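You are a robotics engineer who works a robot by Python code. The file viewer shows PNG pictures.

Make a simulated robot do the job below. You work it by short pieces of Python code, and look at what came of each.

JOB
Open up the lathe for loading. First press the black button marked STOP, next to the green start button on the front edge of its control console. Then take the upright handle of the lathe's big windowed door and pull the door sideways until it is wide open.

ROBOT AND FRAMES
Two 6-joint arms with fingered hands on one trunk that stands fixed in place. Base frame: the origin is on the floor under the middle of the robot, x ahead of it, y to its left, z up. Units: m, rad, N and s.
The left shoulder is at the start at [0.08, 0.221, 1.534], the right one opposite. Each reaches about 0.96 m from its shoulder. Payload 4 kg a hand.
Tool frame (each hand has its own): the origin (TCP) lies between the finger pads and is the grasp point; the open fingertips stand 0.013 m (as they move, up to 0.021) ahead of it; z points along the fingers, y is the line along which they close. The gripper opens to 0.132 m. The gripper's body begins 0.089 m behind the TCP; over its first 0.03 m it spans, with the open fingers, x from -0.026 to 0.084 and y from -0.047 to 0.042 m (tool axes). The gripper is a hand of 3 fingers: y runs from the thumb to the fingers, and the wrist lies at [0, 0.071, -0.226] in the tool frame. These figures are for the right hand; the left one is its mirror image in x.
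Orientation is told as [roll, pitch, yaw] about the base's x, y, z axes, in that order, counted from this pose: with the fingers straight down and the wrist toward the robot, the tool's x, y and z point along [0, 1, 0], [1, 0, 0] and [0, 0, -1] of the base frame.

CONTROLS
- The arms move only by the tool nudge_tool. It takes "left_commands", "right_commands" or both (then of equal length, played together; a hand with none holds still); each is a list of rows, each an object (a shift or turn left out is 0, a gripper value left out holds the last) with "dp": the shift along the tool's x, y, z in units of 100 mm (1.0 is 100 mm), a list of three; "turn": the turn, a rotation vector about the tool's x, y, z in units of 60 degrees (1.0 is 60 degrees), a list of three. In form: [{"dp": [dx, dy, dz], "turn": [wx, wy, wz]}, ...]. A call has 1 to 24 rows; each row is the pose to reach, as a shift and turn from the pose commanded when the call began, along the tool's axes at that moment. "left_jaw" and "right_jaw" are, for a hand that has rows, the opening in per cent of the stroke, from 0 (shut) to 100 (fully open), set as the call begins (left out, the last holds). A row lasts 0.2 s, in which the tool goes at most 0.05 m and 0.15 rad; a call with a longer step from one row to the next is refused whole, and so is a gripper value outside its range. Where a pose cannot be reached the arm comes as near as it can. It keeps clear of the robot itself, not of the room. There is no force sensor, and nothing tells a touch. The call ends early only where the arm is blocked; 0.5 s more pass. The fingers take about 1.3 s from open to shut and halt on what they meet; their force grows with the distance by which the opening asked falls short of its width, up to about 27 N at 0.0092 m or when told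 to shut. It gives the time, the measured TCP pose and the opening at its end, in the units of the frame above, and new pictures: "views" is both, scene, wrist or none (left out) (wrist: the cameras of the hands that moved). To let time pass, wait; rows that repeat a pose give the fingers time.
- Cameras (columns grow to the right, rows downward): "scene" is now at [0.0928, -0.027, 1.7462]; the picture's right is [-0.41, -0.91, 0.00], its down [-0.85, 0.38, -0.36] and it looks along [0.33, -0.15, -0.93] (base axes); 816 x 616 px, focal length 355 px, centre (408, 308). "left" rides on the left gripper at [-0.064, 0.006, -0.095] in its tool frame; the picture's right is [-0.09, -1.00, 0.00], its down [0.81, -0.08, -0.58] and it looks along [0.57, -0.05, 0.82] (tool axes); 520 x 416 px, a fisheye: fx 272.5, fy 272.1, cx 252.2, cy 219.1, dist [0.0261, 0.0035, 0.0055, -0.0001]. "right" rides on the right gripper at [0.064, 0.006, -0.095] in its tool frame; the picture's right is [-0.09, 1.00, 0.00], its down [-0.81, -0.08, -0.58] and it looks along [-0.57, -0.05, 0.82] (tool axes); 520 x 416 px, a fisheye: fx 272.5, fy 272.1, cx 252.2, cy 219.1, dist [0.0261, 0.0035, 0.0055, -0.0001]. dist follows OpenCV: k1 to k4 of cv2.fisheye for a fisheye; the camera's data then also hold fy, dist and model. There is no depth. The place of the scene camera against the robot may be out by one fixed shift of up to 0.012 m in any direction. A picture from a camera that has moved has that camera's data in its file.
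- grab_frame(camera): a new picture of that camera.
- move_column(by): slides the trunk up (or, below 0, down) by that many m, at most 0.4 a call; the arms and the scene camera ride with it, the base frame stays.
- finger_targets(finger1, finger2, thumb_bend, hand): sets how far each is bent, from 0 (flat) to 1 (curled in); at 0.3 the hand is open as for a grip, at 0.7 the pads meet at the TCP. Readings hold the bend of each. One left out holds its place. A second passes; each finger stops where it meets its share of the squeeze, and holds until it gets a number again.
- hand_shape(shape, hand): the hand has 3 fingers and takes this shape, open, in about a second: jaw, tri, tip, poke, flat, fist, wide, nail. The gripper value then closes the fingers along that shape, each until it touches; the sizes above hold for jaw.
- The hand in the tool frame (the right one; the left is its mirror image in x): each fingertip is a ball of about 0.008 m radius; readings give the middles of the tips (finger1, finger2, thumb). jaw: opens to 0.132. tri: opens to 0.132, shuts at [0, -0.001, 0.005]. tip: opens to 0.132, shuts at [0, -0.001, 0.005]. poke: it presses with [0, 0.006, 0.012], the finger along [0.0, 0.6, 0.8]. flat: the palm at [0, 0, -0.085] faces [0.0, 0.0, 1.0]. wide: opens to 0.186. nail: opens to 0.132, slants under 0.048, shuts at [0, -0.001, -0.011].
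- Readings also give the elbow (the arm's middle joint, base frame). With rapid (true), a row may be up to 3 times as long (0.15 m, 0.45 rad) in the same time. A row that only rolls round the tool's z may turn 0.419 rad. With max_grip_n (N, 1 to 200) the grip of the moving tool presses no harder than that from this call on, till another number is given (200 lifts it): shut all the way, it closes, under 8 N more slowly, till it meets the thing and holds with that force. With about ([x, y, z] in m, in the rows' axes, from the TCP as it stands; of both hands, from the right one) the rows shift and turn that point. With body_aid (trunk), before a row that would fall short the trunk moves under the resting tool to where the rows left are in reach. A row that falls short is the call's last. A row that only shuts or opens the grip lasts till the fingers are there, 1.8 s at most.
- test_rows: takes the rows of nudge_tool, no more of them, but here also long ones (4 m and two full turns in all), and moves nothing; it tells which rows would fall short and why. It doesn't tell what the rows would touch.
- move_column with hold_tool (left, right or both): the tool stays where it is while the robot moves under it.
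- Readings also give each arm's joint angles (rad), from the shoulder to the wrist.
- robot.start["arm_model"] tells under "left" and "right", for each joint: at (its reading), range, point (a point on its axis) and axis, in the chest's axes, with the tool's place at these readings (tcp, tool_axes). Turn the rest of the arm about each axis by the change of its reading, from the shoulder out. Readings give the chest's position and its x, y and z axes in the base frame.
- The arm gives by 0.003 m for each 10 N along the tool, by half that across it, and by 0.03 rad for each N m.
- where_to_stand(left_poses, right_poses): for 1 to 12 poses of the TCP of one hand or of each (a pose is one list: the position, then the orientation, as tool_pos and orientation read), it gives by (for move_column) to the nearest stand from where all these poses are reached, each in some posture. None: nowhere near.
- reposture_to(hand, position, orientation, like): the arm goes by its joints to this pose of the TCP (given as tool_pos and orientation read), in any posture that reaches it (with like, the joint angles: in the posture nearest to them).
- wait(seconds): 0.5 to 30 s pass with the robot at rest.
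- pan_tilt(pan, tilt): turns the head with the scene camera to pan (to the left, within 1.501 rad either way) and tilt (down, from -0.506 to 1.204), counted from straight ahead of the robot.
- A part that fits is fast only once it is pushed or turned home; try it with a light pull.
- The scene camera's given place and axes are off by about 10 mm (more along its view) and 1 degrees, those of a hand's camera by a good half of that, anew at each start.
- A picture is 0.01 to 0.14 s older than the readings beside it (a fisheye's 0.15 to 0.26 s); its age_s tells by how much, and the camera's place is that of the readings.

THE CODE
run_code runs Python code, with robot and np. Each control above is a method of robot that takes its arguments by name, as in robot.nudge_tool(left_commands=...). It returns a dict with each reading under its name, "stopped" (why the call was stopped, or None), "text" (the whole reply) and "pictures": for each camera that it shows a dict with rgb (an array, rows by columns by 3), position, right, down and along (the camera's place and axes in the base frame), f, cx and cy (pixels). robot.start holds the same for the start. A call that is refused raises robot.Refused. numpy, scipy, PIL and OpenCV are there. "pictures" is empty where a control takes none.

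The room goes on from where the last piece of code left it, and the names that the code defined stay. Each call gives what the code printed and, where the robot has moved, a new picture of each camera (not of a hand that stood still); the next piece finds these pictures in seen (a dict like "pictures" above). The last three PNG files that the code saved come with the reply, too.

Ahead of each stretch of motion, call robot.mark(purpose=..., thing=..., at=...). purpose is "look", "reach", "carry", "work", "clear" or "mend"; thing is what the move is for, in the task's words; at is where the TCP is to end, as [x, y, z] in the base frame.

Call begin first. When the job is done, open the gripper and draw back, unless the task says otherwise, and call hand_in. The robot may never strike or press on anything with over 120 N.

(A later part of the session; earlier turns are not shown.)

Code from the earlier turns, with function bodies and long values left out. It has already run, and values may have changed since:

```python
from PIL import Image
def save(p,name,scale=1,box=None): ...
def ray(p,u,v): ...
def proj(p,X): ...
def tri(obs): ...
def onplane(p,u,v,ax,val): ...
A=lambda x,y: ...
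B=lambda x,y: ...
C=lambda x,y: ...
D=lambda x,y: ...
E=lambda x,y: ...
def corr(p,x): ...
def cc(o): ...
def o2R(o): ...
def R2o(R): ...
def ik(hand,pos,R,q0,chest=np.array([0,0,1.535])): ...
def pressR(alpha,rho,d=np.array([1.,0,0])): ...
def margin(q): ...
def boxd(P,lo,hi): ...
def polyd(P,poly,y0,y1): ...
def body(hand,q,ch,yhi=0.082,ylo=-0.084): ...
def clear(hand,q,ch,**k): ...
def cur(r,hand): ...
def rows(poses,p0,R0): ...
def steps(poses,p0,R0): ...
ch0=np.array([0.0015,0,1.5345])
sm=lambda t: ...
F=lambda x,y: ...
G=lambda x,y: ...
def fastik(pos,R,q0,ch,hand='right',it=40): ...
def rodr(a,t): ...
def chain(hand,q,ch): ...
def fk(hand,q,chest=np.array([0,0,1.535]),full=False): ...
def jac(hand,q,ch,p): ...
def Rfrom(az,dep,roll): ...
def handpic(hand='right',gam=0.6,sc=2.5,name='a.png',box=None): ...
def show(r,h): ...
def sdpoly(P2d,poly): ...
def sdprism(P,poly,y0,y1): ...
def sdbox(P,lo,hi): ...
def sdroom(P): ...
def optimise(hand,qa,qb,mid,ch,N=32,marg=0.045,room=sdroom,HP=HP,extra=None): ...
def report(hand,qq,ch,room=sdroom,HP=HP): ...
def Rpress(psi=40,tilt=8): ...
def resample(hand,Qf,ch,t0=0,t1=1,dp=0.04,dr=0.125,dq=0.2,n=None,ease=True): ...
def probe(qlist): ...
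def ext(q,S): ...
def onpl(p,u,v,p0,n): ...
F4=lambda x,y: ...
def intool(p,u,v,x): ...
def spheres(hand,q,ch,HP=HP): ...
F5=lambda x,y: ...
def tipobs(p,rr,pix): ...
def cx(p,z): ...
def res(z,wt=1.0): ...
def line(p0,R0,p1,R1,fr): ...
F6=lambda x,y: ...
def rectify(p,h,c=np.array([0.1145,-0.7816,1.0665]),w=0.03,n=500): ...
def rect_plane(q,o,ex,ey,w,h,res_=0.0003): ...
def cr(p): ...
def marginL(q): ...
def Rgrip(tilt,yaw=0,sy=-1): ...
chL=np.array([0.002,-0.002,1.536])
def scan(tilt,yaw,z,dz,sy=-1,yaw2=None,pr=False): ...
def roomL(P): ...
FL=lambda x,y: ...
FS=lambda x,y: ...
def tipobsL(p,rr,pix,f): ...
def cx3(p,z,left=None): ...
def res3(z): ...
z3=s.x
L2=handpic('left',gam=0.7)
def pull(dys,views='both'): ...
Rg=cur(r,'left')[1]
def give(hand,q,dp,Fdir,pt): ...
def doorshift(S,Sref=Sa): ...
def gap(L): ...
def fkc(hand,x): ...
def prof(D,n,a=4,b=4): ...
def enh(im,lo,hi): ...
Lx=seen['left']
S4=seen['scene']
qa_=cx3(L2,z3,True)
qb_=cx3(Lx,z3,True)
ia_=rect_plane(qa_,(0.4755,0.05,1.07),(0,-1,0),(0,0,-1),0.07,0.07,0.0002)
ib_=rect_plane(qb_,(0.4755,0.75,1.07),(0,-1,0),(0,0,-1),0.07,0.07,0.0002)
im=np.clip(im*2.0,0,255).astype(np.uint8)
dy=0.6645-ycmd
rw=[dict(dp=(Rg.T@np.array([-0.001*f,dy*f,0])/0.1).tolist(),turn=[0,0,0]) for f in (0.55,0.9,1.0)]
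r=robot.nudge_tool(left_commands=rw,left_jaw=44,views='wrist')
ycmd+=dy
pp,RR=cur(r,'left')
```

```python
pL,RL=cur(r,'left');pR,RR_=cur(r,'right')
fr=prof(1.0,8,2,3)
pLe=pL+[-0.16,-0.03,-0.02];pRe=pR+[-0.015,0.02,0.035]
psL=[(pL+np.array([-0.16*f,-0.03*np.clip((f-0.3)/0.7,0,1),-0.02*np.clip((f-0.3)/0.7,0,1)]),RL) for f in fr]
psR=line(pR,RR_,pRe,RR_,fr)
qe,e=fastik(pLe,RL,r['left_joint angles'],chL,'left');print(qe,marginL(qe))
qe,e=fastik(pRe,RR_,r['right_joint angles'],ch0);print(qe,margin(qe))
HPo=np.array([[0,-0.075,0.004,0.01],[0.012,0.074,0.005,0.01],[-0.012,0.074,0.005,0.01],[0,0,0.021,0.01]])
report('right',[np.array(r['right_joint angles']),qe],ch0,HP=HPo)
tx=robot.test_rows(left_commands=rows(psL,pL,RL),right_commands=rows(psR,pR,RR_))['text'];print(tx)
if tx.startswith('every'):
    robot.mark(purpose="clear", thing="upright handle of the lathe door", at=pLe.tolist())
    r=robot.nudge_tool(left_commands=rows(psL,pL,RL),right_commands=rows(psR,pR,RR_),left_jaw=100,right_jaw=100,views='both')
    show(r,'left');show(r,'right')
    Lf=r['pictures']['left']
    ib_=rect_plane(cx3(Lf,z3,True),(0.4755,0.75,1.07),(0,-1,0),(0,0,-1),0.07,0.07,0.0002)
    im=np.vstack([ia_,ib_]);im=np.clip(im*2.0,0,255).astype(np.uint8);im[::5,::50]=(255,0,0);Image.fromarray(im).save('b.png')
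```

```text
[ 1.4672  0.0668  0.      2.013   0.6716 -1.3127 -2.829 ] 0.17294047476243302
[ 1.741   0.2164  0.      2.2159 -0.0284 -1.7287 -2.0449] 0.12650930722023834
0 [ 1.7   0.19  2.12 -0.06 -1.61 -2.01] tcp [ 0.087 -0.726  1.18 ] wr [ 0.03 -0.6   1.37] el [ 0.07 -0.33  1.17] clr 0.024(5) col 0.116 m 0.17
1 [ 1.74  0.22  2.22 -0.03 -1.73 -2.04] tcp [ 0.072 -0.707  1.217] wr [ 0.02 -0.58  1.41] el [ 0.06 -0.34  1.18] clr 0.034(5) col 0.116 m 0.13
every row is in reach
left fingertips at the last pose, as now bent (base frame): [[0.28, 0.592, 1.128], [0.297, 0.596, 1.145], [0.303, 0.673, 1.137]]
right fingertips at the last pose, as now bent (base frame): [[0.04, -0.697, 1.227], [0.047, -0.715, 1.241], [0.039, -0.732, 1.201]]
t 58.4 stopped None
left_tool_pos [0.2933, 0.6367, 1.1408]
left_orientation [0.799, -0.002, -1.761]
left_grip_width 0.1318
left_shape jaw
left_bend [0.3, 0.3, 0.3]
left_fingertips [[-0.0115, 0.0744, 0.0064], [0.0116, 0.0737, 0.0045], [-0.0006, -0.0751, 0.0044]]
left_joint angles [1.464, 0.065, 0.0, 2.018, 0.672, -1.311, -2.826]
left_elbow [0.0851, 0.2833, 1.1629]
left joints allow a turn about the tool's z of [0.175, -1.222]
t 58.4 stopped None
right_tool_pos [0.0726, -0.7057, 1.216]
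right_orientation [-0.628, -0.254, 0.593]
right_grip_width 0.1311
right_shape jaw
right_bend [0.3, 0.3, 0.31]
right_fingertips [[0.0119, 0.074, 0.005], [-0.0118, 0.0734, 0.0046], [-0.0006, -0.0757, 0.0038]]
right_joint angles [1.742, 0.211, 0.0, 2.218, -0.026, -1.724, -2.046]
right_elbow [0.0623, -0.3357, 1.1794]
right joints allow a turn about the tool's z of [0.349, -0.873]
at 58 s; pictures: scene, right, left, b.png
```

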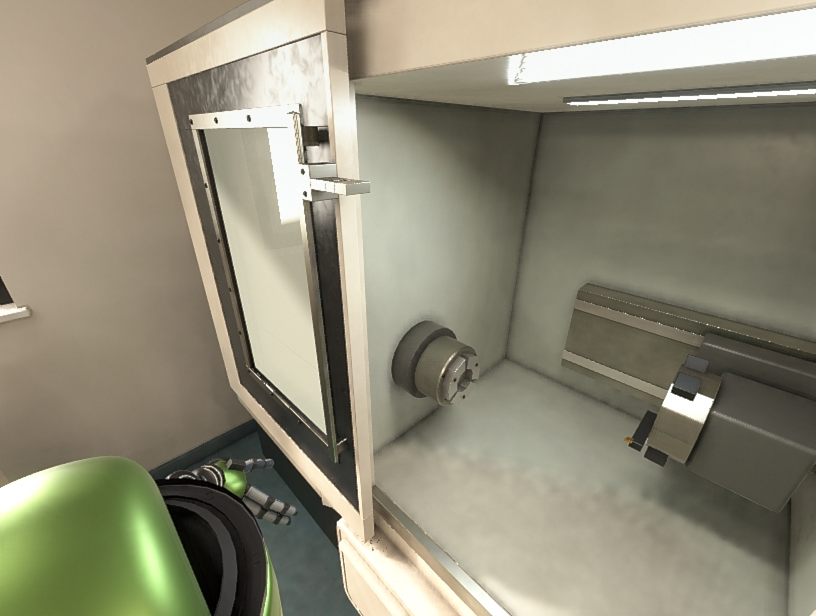

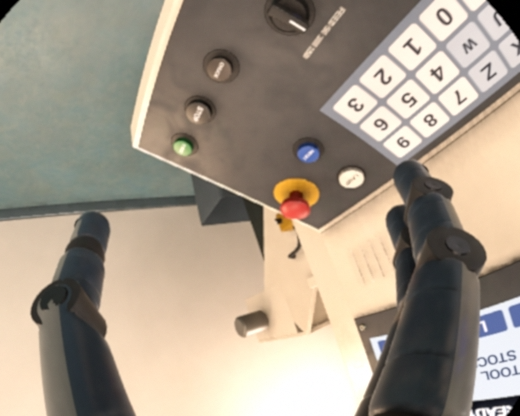

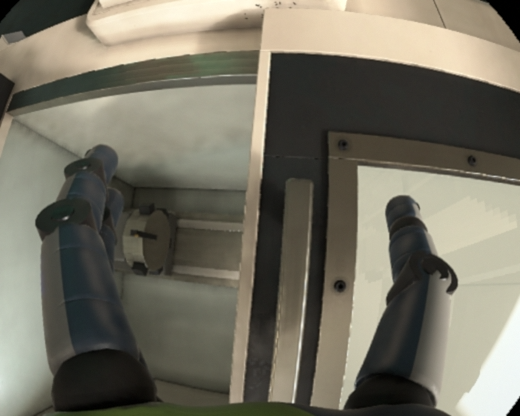

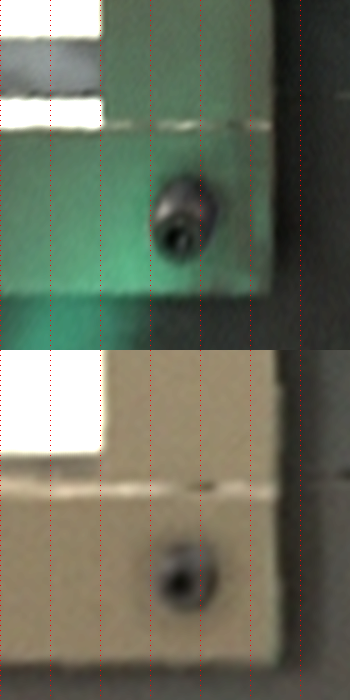

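Request:
hand_in()

```text
Handed in.
```

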